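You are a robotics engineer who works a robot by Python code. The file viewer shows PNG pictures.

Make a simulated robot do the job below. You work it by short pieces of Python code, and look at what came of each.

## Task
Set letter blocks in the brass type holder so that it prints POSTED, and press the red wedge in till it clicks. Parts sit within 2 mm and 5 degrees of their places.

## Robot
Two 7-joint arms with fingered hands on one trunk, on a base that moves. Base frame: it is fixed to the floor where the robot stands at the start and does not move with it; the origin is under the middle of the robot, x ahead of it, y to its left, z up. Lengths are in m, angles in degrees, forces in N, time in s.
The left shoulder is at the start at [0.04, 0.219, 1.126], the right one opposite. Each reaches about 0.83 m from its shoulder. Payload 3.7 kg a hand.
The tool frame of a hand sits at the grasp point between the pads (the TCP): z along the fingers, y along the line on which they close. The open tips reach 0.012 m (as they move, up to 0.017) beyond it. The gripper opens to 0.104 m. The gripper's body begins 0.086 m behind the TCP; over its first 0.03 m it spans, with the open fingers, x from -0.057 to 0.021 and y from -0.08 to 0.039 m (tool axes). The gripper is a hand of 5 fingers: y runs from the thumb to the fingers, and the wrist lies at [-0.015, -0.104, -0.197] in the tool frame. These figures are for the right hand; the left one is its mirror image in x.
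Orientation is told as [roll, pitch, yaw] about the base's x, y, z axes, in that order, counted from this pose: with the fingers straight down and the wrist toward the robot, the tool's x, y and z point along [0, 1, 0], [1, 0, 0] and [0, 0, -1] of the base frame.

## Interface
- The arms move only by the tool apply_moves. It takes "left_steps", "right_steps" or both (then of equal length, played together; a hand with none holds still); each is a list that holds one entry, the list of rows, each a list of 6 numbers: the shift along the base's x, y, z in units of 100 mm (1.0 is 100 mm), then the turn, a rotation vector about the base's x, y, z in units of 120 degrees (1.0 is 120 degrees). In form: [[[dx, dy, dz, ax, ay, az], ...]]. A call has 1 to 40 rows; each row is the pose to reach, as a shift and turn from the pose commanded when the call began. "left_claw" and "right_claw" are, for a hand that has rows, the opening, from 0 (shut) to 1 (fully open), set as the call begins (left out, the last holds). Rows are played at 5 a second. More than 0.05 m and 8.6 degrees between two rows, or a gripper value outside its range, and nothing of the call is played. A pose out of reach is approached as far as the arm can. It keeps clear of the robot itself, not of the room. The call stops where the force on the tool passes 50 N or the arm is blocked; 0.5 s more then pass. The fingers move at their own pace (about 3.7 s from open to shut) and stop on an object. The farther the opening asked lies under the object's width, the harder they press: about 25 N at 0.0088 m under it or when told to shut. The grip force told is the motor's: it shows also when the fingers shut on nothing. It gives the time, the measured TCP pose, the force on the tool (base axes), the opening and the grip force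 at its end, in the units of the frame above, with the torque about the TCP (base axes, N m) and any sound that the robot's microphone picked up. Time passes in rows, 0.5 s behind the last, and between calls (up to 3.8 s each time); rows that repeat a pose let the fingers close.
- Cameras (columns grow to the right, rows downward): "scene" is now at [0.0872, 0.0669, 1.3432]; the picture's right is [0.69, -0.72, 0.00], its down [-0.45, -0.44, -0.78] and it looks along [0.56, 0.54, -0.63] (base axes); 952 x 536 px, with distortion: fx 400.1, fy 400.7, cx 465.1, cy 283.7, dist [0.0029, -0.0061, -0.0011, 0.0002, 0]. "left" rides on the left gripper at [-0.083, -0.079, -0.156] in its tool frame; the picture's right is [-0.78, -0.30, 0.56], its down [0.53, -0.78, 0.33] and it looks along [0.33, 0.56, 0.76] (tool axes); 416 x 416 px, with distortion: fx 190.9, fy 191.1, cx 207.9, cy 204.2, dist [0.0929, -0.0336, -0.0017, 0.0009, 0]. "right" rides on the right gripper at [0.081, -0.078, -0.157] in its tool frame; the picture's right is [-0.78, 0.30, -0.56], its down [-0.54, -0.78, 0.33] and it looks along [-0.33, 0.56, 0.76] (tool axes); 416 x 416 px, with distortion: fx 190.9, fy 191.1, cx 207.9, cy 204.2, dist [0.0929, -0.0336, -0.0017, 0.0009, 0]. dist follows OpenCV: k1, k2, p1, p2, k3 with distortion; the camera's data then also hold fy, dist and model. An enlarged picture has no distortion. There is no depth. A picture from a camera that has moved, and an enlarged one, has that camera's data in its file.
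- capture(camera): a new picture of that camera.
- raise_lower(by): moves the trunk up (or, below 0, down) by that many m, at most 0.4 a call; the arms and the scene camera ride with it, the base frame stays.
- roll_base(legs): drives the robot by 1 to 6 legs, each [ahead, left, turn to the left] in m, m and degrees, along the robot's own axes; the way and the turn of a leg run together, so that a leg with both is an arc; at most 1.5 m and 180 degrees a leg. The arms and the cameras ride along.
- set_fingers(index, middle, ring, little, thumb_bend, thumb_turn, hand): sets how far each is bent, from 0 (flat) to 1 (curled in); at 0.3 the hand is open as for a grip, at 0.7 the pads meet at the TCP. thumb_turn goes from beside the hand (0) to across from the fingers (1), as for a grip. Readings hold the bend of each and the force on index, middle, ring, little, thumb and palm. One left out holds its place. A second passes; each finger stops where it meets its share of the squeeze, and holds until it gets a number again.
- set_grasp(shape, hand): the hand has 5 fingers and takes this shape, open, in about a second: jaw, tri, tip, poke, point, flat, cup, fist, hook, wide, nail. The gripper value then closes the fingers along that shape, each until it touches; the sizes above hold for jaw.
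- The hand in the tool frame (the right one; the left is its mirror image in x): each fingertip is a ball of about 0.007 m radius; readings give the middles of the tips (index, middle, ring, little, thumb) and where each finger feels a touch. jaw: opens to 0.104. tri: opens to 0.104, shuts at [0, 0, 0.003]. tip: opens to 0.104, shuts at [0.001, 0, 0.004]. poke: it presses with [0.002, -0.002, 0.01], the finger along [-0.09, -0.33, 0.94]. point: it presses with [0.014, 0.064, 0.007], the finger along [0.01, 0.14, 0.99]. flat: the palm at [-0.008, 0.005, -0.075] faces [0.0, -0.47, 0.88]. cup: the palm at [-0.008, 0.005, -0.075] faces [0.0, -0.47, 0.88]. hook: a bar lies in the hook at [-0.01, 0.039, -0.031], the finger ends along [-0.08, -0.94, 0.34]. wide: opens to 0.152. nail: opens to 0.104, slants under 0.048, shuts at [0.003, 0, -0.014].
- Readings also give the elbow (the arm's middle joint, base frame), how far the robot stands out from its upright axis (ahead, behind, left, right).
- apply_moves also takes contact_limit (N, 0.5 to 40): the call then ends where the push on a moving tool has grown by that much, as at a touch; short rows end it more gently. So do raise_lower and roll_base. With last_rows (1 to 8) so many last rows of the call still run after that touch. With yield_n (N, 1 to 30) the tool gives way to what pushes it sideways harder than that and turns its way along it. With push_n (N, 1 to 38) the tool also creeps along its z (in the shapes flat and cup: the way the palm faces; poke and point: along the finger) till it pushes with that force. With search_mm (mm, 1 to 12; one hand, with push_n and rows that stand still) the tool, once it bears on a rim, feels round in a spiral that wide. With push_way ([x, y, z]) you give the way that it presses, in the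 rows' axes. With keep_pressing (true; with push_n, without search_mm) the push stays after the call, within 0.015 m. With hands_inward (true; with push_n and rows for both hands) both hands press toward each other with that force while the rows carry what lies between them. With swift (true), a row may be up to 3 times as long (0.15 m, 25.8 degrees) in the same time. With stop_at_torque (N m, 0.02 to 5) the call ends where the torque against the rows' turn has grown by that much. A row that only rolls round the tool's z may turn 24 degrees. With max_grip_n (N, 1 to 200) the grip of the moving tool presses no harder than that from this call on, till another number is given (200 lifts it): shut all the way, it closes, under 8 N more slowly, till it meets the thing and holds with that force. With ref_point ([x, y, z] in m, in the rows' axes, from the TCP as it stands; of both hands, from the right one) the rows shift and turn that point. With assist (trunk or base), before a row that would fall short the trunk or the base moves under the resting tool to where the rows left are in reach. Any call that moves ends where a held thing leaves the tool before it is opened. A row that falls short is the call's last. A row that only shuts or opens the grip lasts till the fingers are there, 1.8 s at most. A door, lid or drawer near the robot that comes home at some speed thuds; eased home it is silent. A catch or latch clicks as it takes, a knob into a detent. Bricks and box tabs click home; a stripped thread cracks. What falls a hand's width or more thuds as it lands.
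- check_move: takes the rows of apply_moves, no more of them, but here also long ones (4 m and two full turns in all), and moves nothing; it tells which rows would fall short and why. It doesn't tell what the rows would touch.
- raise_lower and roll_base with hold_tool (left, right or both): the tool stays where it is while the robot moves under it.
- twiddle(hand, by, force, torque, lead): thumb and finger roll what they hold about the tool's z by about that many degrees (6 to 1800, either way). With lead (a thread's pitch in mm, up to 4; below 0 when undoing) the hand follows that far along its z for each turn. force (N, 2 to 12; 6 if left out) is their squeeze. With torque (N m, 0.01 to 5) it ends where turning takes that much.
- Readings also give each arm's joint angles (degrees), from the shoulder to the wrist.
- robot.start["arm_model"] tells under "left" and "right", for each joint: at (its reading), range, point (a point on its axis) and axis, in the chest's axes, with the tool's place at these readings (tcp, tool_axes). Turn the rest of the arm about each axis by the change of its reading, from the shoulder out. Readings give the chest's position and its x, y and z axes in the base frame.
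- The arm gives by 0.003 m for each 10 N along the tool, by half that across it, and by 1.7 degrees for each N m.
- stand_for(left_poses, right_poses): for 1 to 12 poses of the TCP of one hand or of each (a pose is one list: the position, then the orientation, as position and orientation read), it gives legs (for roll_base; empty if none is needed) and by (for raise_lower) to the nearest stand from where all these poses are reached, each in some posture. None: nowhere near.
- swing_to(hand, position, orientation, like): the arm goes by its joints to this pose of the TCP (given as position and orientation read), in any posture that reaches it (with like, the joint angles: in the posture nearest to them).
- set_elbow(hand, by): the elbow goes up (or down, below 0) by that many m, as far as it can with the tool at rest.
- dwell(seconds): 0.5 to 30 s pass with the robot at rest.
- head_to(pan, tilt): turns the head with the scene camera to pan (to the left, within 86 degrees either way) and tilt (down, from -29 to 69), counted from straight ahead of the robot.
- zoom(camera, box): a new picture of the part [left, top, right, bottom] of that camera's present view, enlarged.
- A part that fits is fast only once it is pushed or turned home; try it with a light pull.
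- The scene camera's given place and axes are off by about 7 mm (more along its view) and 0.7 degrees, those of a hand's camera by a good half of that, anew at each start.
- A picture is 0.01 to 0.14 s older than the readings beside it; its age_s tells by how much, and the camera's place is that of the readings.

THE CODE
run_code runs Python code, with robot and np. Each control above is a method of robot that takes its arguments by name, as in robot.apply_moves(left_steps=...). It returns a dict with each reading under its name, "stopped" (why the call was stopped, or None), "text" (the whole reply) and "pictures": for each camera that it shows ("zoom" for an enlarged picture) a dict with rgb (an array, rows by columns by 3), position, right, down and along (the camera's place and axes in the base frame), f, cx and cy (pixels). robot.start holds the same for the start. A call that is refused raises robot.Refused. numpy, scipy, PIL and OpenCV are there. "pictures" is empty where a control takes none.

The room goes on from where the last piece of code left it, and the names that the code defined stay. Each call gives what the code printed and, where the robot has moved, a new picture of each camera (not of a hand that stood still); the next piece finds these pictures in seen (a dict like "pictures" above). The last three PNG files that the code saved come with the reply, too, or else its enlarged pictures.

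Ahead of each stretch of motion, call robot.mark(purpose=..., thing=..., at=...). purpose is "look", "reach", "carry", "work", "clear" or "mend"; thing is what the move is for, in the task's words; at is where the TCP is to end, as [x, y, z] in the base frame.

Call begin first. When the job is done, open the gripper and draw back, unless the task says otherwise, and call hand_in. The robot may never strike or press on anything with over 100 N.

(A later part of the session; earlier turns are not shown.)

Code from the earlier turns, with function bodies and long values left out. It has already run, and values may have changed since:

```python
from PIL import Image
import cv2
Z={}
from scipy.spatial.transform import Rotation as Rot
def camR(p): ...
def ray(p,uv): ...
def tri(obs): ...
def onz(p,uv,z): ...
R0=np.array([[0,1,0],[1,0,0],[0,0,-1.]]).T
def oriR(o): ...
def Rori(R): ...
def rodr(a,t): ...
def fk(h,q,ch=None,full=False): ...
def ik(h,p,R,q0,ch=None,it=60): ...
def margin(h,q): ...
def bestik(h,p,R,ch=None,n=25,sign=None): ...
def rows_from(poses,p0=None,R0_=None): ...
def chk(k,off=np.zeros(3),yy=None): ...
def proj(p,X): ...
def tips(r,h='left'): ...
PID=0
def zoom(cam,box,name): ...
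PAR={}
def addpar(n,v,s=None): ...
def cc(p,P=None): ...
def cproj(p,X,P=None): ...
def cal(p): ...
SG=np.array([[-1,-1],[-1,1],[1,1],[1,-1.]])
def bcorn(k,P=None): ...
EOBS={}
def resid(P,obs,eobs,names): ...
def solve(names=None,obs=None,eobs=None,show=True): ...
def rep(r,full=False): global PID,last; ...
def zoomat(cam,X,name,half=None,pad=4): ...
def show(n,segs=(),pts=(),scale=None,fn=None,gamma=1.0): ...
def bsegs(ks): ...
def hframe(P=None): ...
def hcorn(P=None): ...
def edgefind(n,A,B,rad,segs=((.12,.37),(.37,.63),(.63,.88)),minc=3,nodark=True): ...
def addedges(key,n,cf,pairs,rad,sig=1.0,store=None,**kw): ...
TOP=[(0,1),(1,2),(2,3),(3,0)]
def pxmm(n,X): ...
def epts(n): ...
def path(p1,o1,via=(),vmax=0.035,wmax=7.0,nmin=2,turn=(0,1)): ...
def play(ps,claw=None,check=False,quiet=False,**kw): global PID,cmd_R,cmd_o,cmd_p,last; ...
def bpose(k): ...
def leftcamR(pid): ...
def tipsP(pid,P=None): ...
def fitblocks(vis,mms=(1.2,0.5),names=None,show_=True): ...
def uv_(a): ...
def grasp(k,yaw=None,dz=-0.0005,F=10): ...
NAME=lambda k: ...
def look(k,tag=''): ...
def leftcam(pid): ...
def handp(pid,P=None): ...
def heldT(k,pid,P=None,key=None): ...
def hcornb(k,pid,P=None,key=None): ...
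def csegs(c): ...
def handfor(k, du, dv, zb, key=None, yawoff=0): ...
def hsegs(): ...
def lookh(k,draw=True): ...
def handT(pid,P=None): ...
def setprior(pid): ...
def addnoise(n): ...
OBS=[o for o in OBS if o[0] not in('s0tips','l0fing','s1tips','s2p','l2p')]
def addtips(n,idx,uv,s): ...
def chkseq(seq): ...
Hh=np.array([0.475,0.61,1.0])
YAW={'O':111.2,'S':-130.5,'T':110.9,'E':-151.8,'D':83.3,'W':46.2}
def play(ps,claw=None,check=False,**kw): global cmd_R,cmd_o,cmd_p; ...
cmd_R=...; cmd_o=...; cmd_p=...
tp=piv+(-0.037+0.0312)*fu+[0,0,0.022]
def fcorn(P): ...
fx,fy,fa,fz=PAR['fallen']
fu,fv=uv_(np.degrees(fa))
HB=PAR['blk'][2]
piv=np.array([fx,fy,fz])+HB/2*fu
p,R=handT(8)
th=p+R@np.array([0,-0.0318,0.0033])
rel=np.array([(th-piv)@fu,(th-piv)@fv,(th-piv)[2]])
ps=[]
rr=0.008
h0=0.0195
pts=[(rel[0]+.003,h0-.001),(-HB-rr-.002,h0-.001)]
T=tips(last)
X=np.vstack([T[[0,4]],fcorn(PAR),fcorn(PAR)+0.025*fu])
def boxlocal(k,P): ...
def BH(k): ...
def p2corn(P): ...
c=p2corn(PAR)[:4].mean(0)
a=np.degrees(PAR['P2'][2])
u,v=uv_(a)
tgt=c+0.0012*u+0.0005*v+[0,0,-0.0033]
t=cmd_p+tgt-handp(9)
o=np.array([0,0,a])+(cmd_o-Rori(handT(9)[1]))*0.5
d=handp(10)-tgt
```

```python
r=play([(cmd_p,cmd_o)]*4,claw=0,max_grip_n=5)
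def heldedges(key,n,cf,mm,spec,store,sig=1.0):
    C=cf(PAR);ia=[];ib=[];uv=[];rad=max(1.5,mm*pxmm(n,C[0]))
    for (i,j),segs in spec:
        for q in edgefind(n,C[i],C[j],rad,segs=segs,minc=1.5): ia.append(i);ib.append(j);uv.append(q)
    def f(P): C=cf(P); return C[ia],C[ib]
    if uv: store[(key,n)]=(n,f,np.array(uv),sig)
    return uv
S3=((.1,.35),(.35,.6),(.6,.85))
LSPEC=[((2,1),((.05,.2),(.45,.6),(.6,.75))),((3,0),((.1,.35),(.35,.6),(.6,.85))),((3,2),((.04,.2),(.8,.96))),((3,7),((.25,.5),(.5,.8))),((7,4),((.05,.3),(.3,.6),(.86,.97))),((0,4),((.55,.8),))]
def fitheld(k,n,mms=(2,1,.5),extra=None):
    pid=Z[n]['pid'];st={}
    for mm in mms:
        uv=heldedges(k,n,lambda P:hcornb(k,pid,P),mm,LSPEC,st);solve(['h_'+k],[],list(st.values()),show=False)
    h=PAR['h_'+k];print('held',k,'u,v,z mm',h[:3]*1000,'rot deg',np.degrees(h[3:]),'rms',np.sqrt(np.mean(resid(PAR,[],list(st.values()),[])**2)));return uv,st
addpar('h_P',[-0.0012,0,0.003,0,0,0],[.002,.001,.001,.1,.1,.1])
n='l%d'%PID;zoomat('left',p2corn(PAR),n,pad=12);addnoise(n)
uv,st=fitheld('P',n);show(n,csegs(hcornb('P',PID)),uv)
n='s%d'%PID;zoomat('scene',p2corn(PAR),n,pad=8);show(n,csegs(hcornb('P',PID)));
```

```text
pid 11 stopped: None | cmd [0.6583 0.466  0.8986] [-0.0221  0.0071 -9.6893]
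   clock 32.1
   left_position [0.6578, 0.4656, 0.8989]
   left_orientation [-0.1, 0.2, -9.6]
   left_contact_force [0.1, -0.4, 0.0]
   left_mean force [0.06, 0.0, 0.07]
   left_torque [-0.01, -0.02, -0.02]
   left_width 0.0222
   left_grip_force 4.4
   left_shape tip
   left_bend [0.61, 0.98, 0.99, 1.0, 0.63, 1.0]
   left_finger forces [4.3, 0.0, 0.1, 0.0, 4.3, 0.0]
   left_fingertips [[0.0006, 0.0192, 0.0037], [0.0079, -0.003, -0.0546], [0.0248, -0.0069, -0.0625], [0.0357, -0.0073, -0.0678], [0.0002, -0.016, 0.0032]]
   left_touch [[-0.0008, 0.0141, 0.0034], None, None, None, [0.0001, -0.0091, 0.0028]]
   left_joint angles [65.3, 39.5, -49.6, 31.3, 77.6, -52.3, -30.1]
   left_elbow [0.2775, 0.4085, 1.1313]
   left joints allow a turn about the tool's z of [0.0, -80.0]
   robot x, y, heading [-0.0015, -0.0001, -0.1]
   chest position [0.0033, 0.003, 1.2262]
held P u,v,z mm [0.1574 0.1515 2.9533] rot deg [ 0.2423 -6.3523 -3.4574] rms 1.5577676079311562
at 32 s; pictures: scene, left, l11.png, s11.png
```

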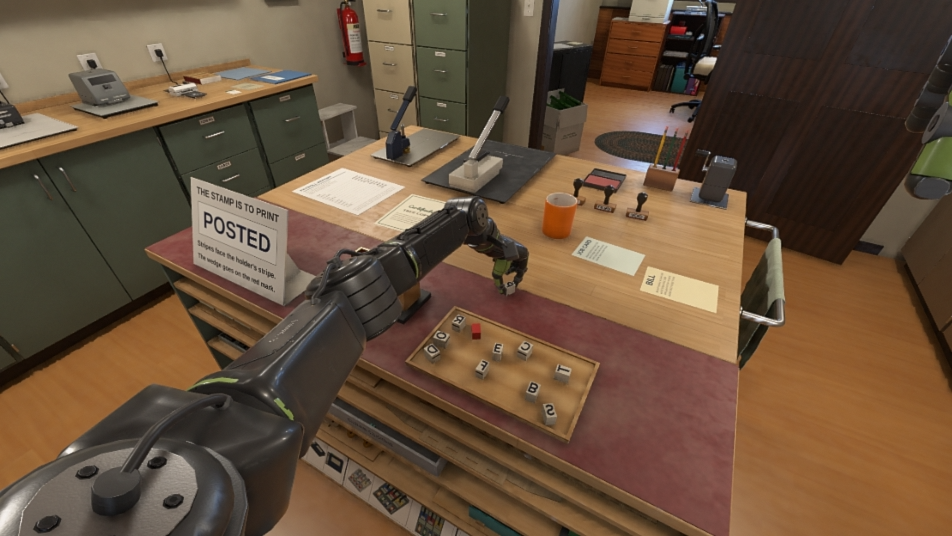

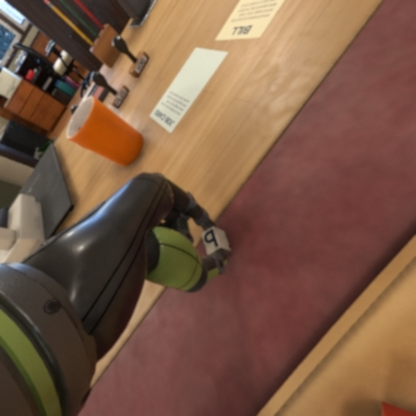

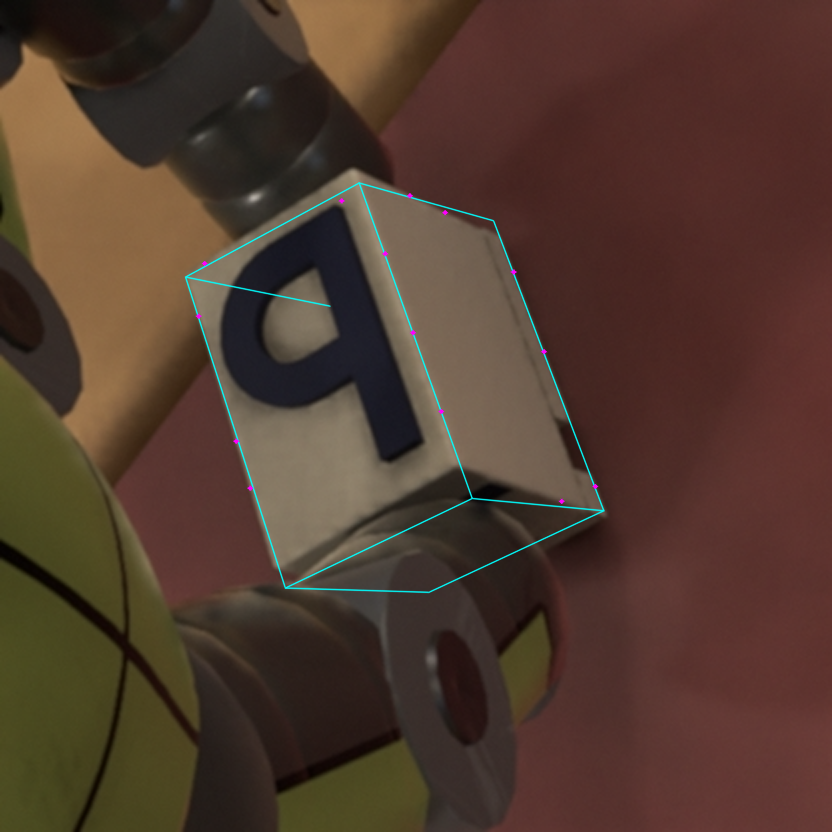

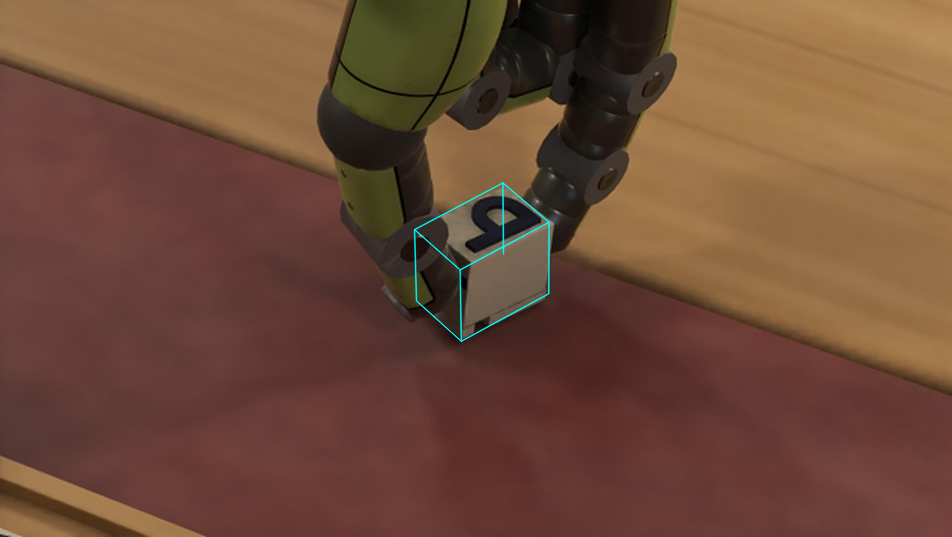

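```python
def coarse(n,cf,key,spec,grid):
    im=cv2.GaussianBlur(Z[n]['rgb'].astype(np.float32),(0,0),1.5)
    gx=cv2.Sobel(im,cv2.CV_32F,1,0)/8;gy=cv2.Sobel(im,cv2.CV_32F,0,1)/8;best=None;H,W=im.shape[:2]
    for d in grid:
        P=dict(PAR);P[key]=PAR[key]+d;uv=cproj(Z[n],cf(P),P);s=0
        for (i,j),segs in spec:
            e=uv[j]-uv[i];nn=np.array([-e[1],e[0]])/np.linalg.norm(e)
            for t0,t1 in segs:
                q=np.round(uv[i]+np.linspace(t0,t1,10)[:,None]*e).astype(int);q=np.clip(q,0,[W-1,H-1])
                s+=min(4,np.linalg.norm((gx[q[:,1],q[:,0]]*nn[0]+gy[q[:,1],q[:,0]]*nn[1]).mean(0)))
        if best is None or s>best[0]: best=(s,d)
    PAR[key]=PAR[key]+best[1]
LSPEC=[((2,1),((.03,.18),(.5,.65),(.65,.8))),((3,0),((.05,.35),(.35,.65),(.65,.92))),((3,2),((.04,.25),(.75,.96))),((3,7),((.1,.45),(.45,.8))),((7,4),((.05,.3),(.3,.6),(.86,.97))),((0,4),((.4,.8),)),((0,1),((.04,.3),))]
GRID=[np.array([a,b,0,0,0,0])/1000 for a in np.arange(-4,4.1,.25) for b in np.arange(-2.5,2.6,.25)]
def fitheld(k,n,grid=True):
    pid=Z[n]['pid'];st={};cf=lambda P:hcornb(k,pid,P)
    if grid: coarse(n,cf,'h_'+k,LSPEC,GRID)
    for mm in (.7,.45,.3):
        uv=heldedges(k,n,cf,mm,LSPEC,st,.5);solve(['h_'+k],[],list(st.values()),show=False)
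    h=PAR['h_'+k];print('held',k,'u,v,z mm',h[:3]*1000,'rot deg',np.degrees(h[3:]),'rms',np.sqrt(np.mean(resid(PAR,[],list(st.values()),[])**2)));return uv,st
addpar('h_P',[0.001,0,0.003,0,0,0],[.003,.002,.001,.1,.1,.1])
uv,st=fitheld('P','l11');show('l11',csegs(hcornb('P',11)),uv)
robot.mark(purpose='carry',thing='letter block P',at=[0.477,0.597,0.99])
r=play([(cmd_p+[0,0,d],cmd_o) for d in np.linspace(0.001,0.011,11)])
n='l%d'%PID;zoomat('left',hcornb('P',PID),n,pad=12);addnoise(n)
uv,st=fitheld('P',n);show(n,csegs(hcornb('P',PID)),uv);
```

```text
held P u,v,z mm [ 1.0215 -0.5102  4.3096] rot deg [0.3973 1.9582 0.1982] rms 0.46450140422405584
pid 12 stopped: None | cmd [0.6583 0.466  0.9096] [-0.0221  0.0071 -9.6893]
   clock 34.9
   left_position [0.6567, 0.4669, 0.9095]
   left_orientation [-0.1, 0.2, -9.6]
   left_contact_force [-1.0, 0.4, 0.0]
   left_torque [-0.01, -0.04, -0.03]
   left_width 0.0222
   left_grip_force 4.4
   left_shape tip
   left_bend [0.61, 1.0, 1.0, 1.0, 0.63, 1.0]
   left_finger forces [4.3, 0.1, 0.1, 0.0, 4.3, 0.0]
   left_fingertips [[0.0006, 0.0192, 0.0037], [0.0076, -0.0027, -0.0564], [0.0252, -0.006, -0.0624], [0.0366, -0.0056, -0.0689], [0.0002, -0.016, 0.0032]]
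   left_touch [[-0.0005, 0.0137, 0.0038], None, None, None, [0.0011, -0.0102, 0.0028]]
   left_joint angles [65.5, 40.7, -49.7, 33.7, 76.9, -53.5, -28.2]
   left_elbow [0.2728, 0.4151, 1.1342]
   left joints allow a turn about the tool's z of [0.0, -90.0]
   robot x, y, heading [-0.0015, -0.0001, -0.1]
   chest position [0.0034, 0.0031, 1.2262]
held P u,v,z mm [ 1.0484 -0.4909  4.2884] rot deg [0.5275 1.8678 0.2622] rms 0.34805100716567045
at 35 s; pictures: scene, left, l11.png, l12.png
```

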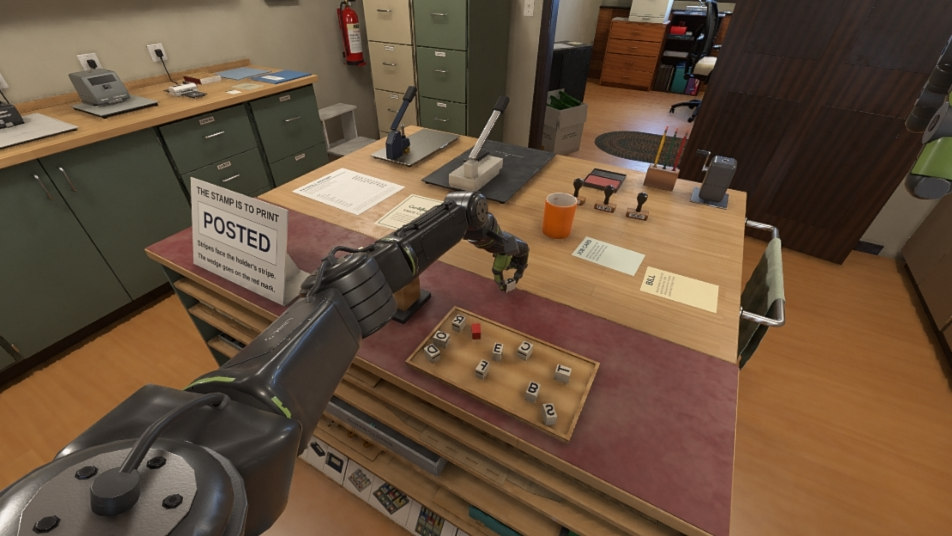

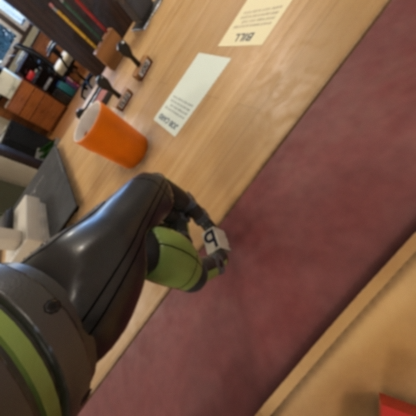

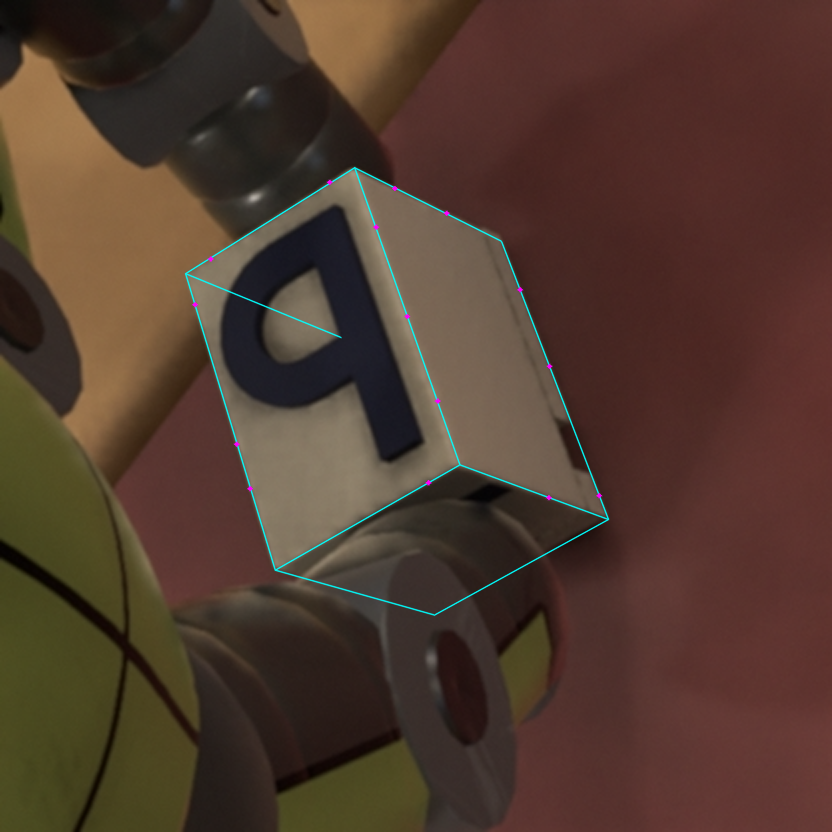

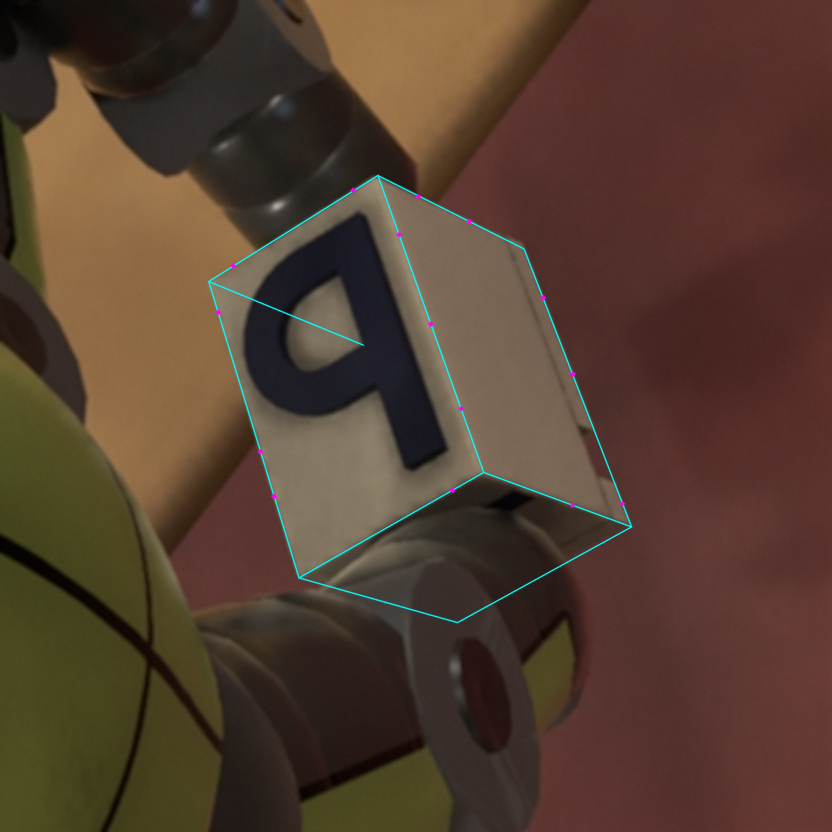

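```python
def handfor(k,du,dv,zb,yawoff=0):
    c,u,v=hframe(); H=BH(k); h=PAR['h_'+k]
    Bb=Rot.from_euler('z',PAR['hold'][2]+np.radians(yawoff)).as_matrix(); Bh=Bb@cv2.Rodrigues(h[3:])[0].T
    return c+du*u+dv*v+[0,0,zb+H]-Bh@h[:3],Rot.from_matrix(Bh).as_euler('xyz',degrees=True)
PAR['h_P'][3:]*=0.4
t,o=handfor('P',0,-0.059+0.008+0.0015,0.007); print(t,o)
r=play(path(t,o,via=[cmd_p+[0,0,0.14],t+[0,0,0.06]],turn=(.1,.9),vmax=0.025)+[(t,o)],check=True)
def lookh(k,fit=True):
    C=hcornb(k,PID); X=np.vstack([C,C-[0,0,0.010]])
    s='s%d'%PID;l='l%d'%PID
    zoomat('scene',np.vstack([X,hcorn()]),s,pad=3);zoomat('left',X,l,pad=10);addnoise(s);addnoise(l)
    zoomat('left',hcorn(),l+'w',pad=6)
    uv,st=fitheld(k,l) if fit else ([],{}); C=hcornb(k,PID)
    show(s,csegs(C)+hsegs());show(l,csegs(C)+hsegs(),uv);show(l+'w',hsegs())
    return st
st=lookh('P')
```

```text
[0.4761 0.5976 1.0022] [-0.2103 -0.7473 13.8073]
18 rows: every row is in reach
pid 13 stopped: None | cmd [0.4761 0.5976 1.0022] [-0.2103 -0.7473 13.8073]
   clock 39.6
   left_position [0.4769, 0.5968, 1.0032]
   left_orientation [-0.2, -0.6, 13.7]
   left_contact_force [0.8, -0.1, -0.1]
   left_torque [-0.03, 0.0, 0.0]
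   left_width 0.02
   left_grip_force 5.4
   left_shape tip
   left_bend [0.61, 1.0, 1.0, 1.0, 0.64, 1.0]
   left_finger forces [4.4, 0.0, 0.0, 0.0, 4.4, 0.0]
   left_fingertips [[0.0006, 0.0192, 0.0037], [0.0076, -0.0027, -0.0564], [0.0261, -0.0049, -0.064], [0.0366, -0.0056, -0.0689], [0.0002, -0.016, 0.0032]]
   left_touch [[0.0, 0.0142, 0.0039], None, None, None, [-0.0006, -0.0102, 0.0035]]
   left_joint angles [50.1, 85.7, -51.3, 80.7, 81.5, -51.1, 10.0]
   left_elbow [0.0794, 0.5338, 1.2063]
   left joints allow a turn about the tool's z of [70.0, -140.0]
   robot x, y, heading [-0.0015, -0.0001, -0.1]
   chest position [0.0023, 0.0034, 1.2263]
held P u,v,z mm [1.7353 0.8697 2.1998] rot deg [-0.9182 -0.6936 -1.336 ] rms 0.5892616386029109
at 40 s; pictures: scene, left, s13.png, l13.png, l13w.png
```

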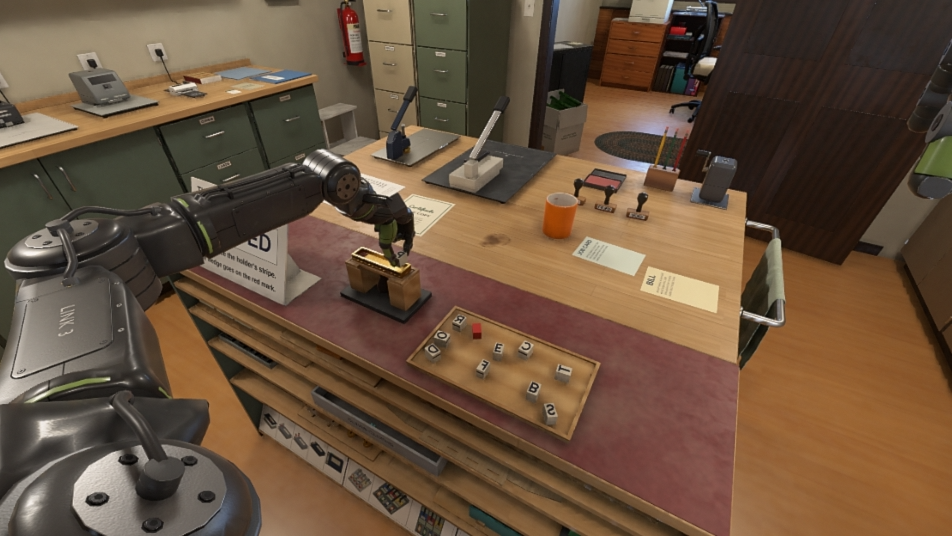

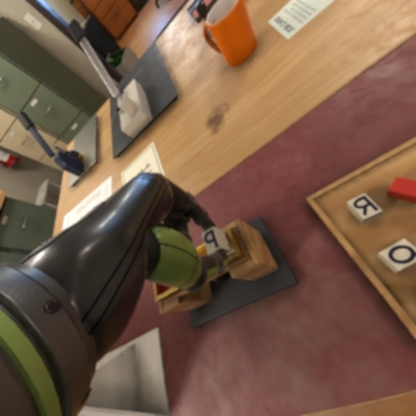

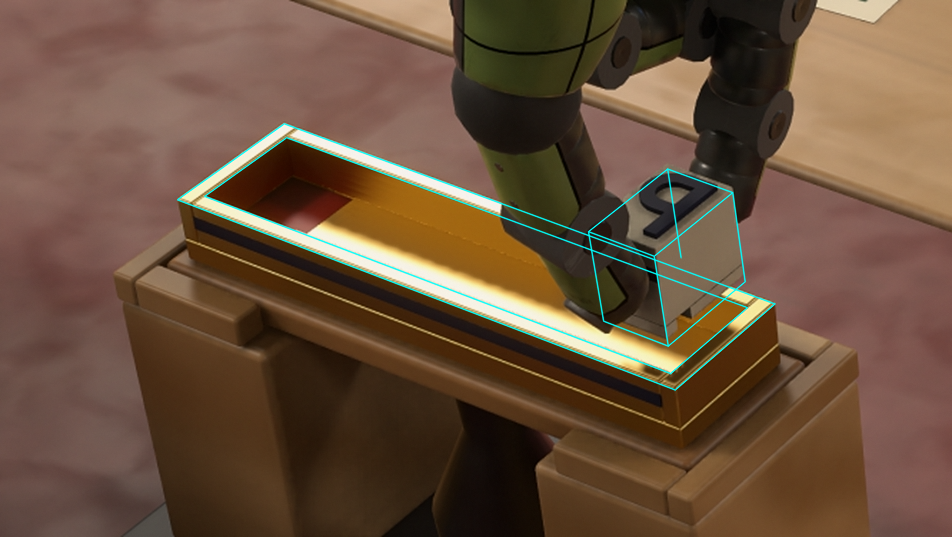

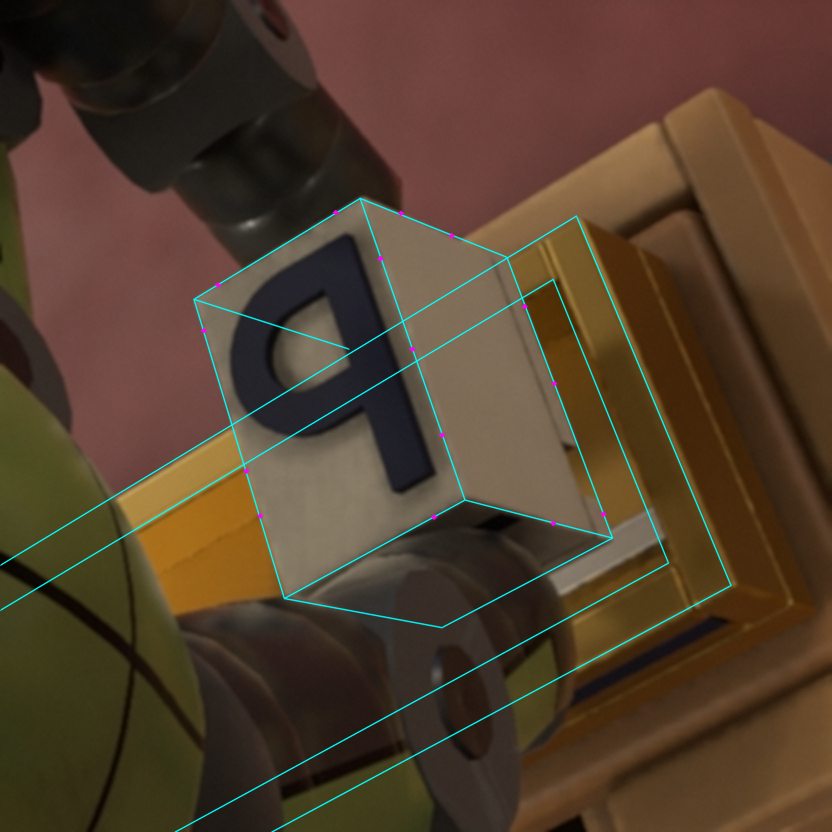

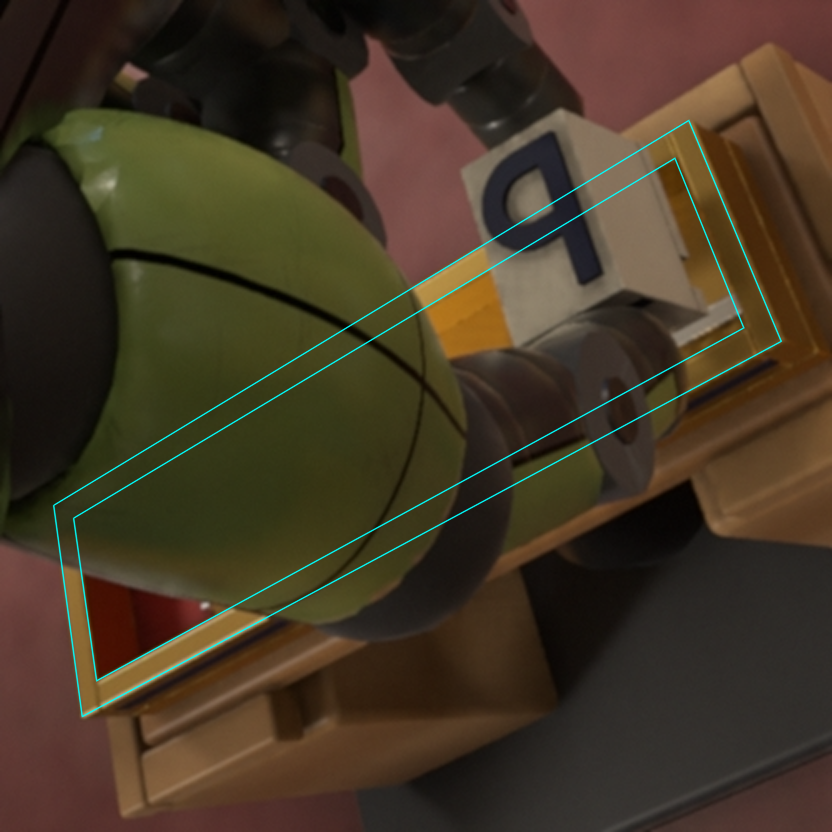

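```python
SSPEC=[((2,3),((.1,.5),(.5,.9))),((3,0),((.1,.5),(.5,.9))),((2,1),((.05,.25),)),((3,7),((.1,.45),(.45,.8))),((0,4),((.4,.8),)),((7,4),((.05,.3),(.3,.6))),((4,5),((.08,.4),))]
HSS=[((0,1),((.55,.7),(.7,.85),(.85,.95))),((1,2),((.15,.5),(.5,.85))),((2,3),((.04,.12),(.12,.2))),((3,0),((.1,.5),(.5,.9))),((0,1),((.03,.1),))]
HSL=[((0,3),((.1,.35),(.35,.65),(.65,.9))),((3,2),((.004,.022),(.03,.05))),((0,1),((.004,.022),(.035,.08)))]
def relpose(k,pid=None):
    pid=PID if pid is None else pid
    c,B=heldT(k,pid);hc,hu,hv=hframe();M=np.array([hu,hv,[0,0,1]]).T
    b=(c-B[:,2]*BH(k)-hc)@M; return b,Rot.from_matrix(M.T@B).as_rotvec(degrees=True)
def joint(k,hss=HSS,hsl=HSL,sspec=SSPEC,lspec=LSPEC,mms=(.9,.6,.4),obs=(),draw=True):
    pid=PID;s='s%d'%pid;l='l%d'%pid;st={};cf=lambda P:hcornb(k,pid,P)
    for mm in mms:
        a=heldedges(k,l,cf,mm*.8,lspec,st,.7);b=heldedges(k,s,cf,mm,sspec,st,.7)
        a+=heldedges('H',l,hcorn,mm,hsl,st,1.);b+=heldedges('H',s,hcorn,mm,hss,st,1.)
        solve(['h_'+k,'n_left_%d'%pid,'n_scene_%d'%pid],list(obs),list(st.values()),show=False)
    h=PAR['h_'+k];bp,br=relpose(k)
    print('held',h[:3]*1000,np.degrees(h[3:]),'rms',np.sqrt(np.mean(resid(PAR,[],list(st.values()),[])**2)))
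    print('bottom centre in holder mm',bp*1000,'rot',br,'hand',handp(pid),Rori(handT(pid)[1]),'n',PAR['n_left_%d'%pid][:3]*1000,PAR['n_scene_%d'%pid][:3]*1000)
    if draw:
        C=cf(PAR);im=show(s,csegs(C)+hsegs(),b,scale=3,fn=False,gamma=.7);c=(cproj(Z[s],C).mean(0)*3).astype(int)
        Image.fromarray(im[max(0,c[1]-380):c[1]+520,max(0,c[0]-500):c[0]+500]).save(s+'.png');show(l,csegs(C)+hsegs(),a,gamma=.7)
    return st
st=joint('P')
```

```text
held [1.6393 0.7727 2.4619] [-1.2457 -0.0909 -1.1794] rms 0.9004708324546402
bottom centre in holder mm [  1.6437 -49.654    5.4223] rot [-1.4558 -0.6825 -1.4333] hand [0.477  0.597  1.0025] [-0.2147 -0.5925 13.6643] n [-1.2211 -0.3661 -0.9718] [-0.0186  0.0322  0.0454]
at 40 s; pictures: s13.png, l13.png
```

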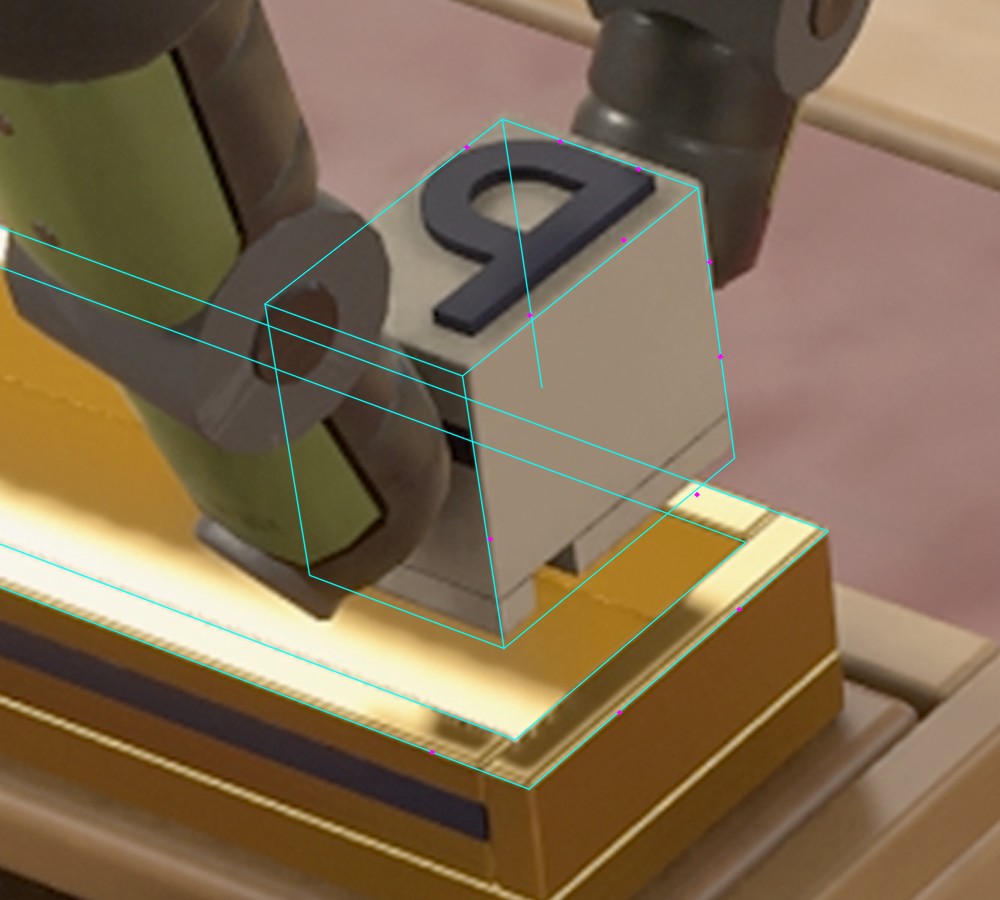

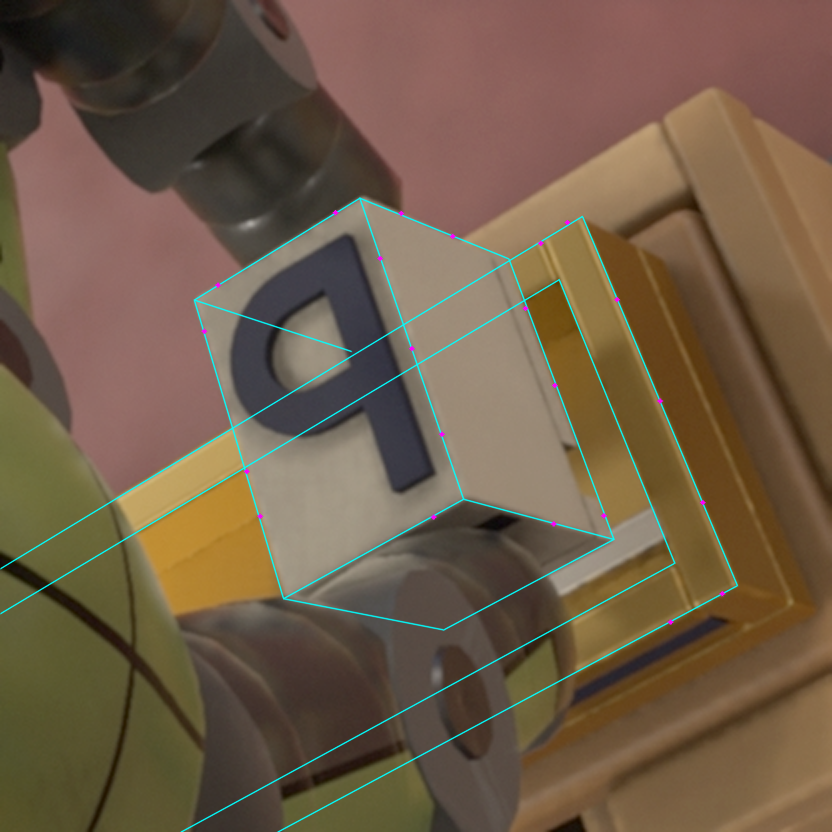

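```python
CROP={}
def crop(s,k,pts=(),lines=True,recentre=True):
    C=hcornb(k,Z[s]['pid']);im=show(s,(csegs(C)+hsegs()) if lines else (),pts,scale=3,fn=False,gamma=.7)
    if s not in CROP: c=(cproj(Z[s],C).mean(0)*3).astype(int);CROP[s]=np.array([max(0,c[0]-500),max(0,c[1]-380)])
    x,y=CROP[s];Image.fromarray(im[y:y+900,x:x+1000]).save(s+'.png')
crop('s13','P')
def sobs(k,d,sig=.7):
    pid=PID;s='s%d'%pid;idx=list(d);return (s,lambda P:hcornb(k,pid,P)[idx],(np.array(list(d.values()),float)+CROP[s]+.5)/3-.5,sig)
def lobs(k,d,sig=.8):
    pid=PID;idx=list(d);return ('l%d'%pid,lambda P:hcornb(k,pid,P)[idx],(np.array(list(d.values()),float)+.5)/2-.5,sig)
def joint(k,hss=HSS,hsl=HSL,sspec=SSPEC,lspec=LSPEC,mms=(.5,.35),obs=(),hmm=(1.2,.5)):
    pid=PID;s='s%d'%pid;l='l%d'%pid;st={};cf=lambda P:hcornb(k,pid,P);names=['h_'+k,'n_left_%d'%pid,'n_scene_%d'%pid]
    for mm in hmm:
        a2=heldedges('H',l,hcorn,mm,hsl,st,.8);b2=heldedges('H',s,hcorn,min(mm,.6),hss,st,.8);solve(names,list(obs),list(st.values()),show=False)
    for mm in mms:
        a=heldedges(k,l,cf,mm,lspec,st,.8);b=heldedges(k,s,cf,mm,sspec,st,.8);solve(names,list(obs),list(st.values()),show=False)
    h=PAR['h_'+k];bp,br=relpose(k)
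    print('held',h[:3]*1000,np.degrees(h[3:]),'rms',np.sqrt(np.mean(resid(PAR,list(obs),list(st.values()),[])**2)))
    print('bottom centre in holder mm',bp*1000,'rot',br,'hand',handp(pid),Rori(handT(pid)[1]),'n',PAR['n_left_%d'%pid][:3]*1000,PAR['n_scene_%d'%pid][:3]*1000)
    crop(s,k,b+b2);show(l,csegs(cf(PAR))+hsegs(),a+a2,gamma=.7);return st
ob=[sobs('P',{2:(505,116),3:(703,180),0:(466,367),4:(506,637),7:(731,446)}),lobs('P',{3:(363,197),2:(193,301),0:(466,497),4:(611,542),7:(506,261)})]
st=joint('P',obs=ob)
```

```text
held [1.3001 0.3459 3.1883] [-0.4841  0.1502 -0.8222] rms 0.8665806962340304
bottom centre in holder mm [  1.0804 -49.9656   6.6033] rot [-0.672  -0.4356 -1.0757] hand [0.4769 0.5968 1.0029] [-0.1911 -0.5859 13.661 ] n [-1.2449 -0.5572 -1.447 ] [-0.0917  0.0434  0.0212]
at 40 s; pictures: s13.png, l13.png
```

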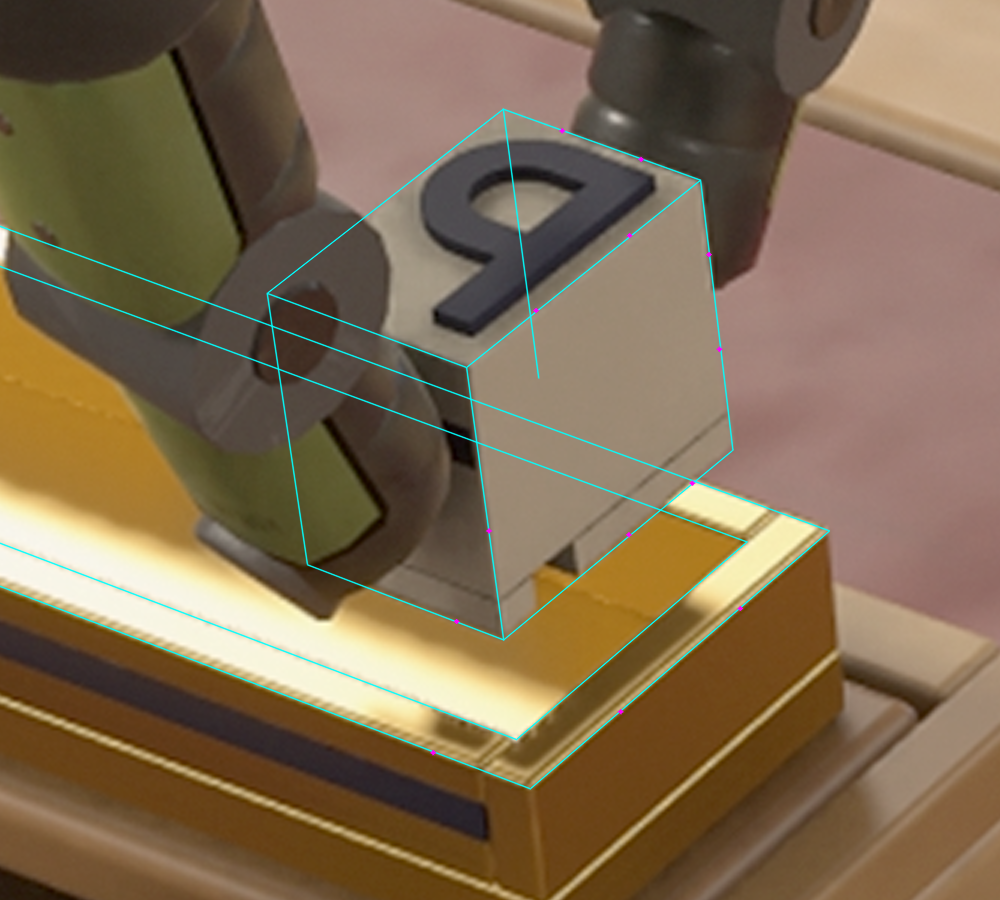

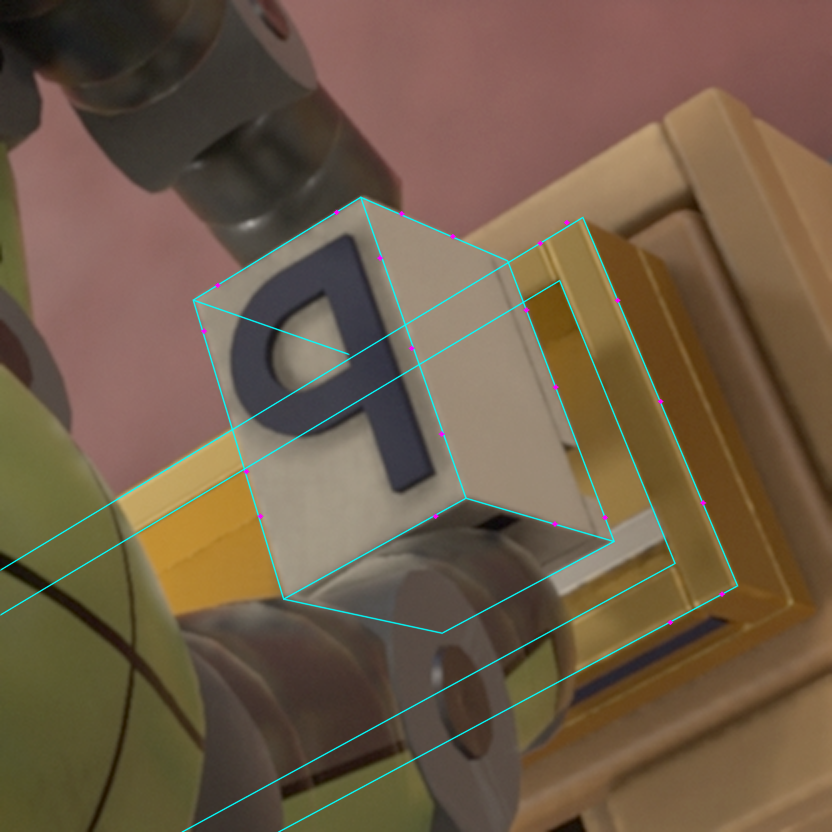

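```python
def moveblock(k,targets,fixrot=True,**kw):
    # targets: list of (u,v,z) mm for the block's bottom centre, from the last measured pose
    p,R=handT(PID);Bh=R@R0.T;c,B=heldT(k,PID);bot=c-B[:,2]*BH(k);hc,hu,hv=hframe()
    dR=(Rot.from_euler('z',PAR['hold'][2]).as_matrix()@B.T) if fixrot else np.eye(3)
    o=Rori(dR@cmd_R);ps=[]
    for u,v,z in targets:
        nb=hc+(u*hu+v*hv+np.array([0,0,z]))/1000; ps.append((cmd_p+(nb+dR@(p-bot))-p,o))
    return play(ps,**kw)
def relook(k,**kw):
    C=hcornb(k,PID); X=np.vstack([C,C-[0,0,0.006]]);s='s%d'%PID;l='l%d'%PID
    zoomat('scene',np.vstack([X,hcorn()]),s,pad=3);zoomat('left',np.vstack([X,hcorn()[[0,3]]]),l,pad=8);addnoise(s);addnoise(l)
    coarse(l,hcorn,'n_left_%d'%PID,kw.get('hsl',HSL),[np.array([a,b,0,0,0,0])/1000 for a in np.arange(-1.5,1.6,.25) for b in np.arange(-1.5,1.6,.25)])
    kw.setdefault('mms',(.8,.5,.35));kw.setdefault('hmm',(.6,.4))
    return joint(k,**kw)
r=moveblock('P',[(0.3,-49.6,5),(0,-49.4,3),(0,-49.4,1.6),(0,-49.4,1.2)])
st=relook('P')
```

```text
pid 14 stopped: None | cmd [0.4751 0.5977 0.9968] [ 0.465  -0.3168 14.8767]
   clock 40.5
   left_position [0.475, 0.5967, 0.9976]
   left_orientation [0.5, -0.1, 15.0]
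   left_contact_force [0.3, 0.1, -1.1]
   left_torque [-0.05, -0.03, 0.0]
   left_width 0.02
   left_grip_force 4.9
   left_shape tip
   left_bend [0.61, 1.0, 1.0, 1.0, 0.64, 1.0]
   left_finger forces [4.4, 0.1, 0.0, 0.0, 4.4, 0.0]
   left_fingertips [[0.0006, 0.0192, 0.0037], [0.0076, -0.0027, -0.0564], [0.0261, -0.0049, -0.064], [0.0366, -0.0056, -0.0689], [0.0002, -0.016, 0.0032]]
   left_touch [[-0.0002, 0.0137, 0.0037], None, None, None, [0.0, -0.0105, 0.0036]]
   left_joint angles [49.7, 85.6, -51.6, 81.4, 79.3, -51.2, 12.7]
   left_elbow [0.0793, 0.5339, 1.2092]
   left joints allow a turn about the tool's z of [70.0, -130.0]
   robot x, y, heading [-0.0015, -0.0001, -0.1]
   chest position [0.0024, 0.0034, 1.2263]
held [1.336  0.4358 3.0574] [-0.7105 -0.0892 -0.9373] rms 0.6528731284062276
bottom centre in holder mm [ -0.5374 -48.9115   1.335 ] rot [-0.2168 -0.1793  0.172 ] hand [0.4752 0.5972 0.9978] [ 0.4912 -0.092  15.0207] n [-0.9727 -0.4024 -0.2283] [-0.0215  0.0117  0.0511]
at 41 s; pictures: scene, left, s14.png, l14.png
```

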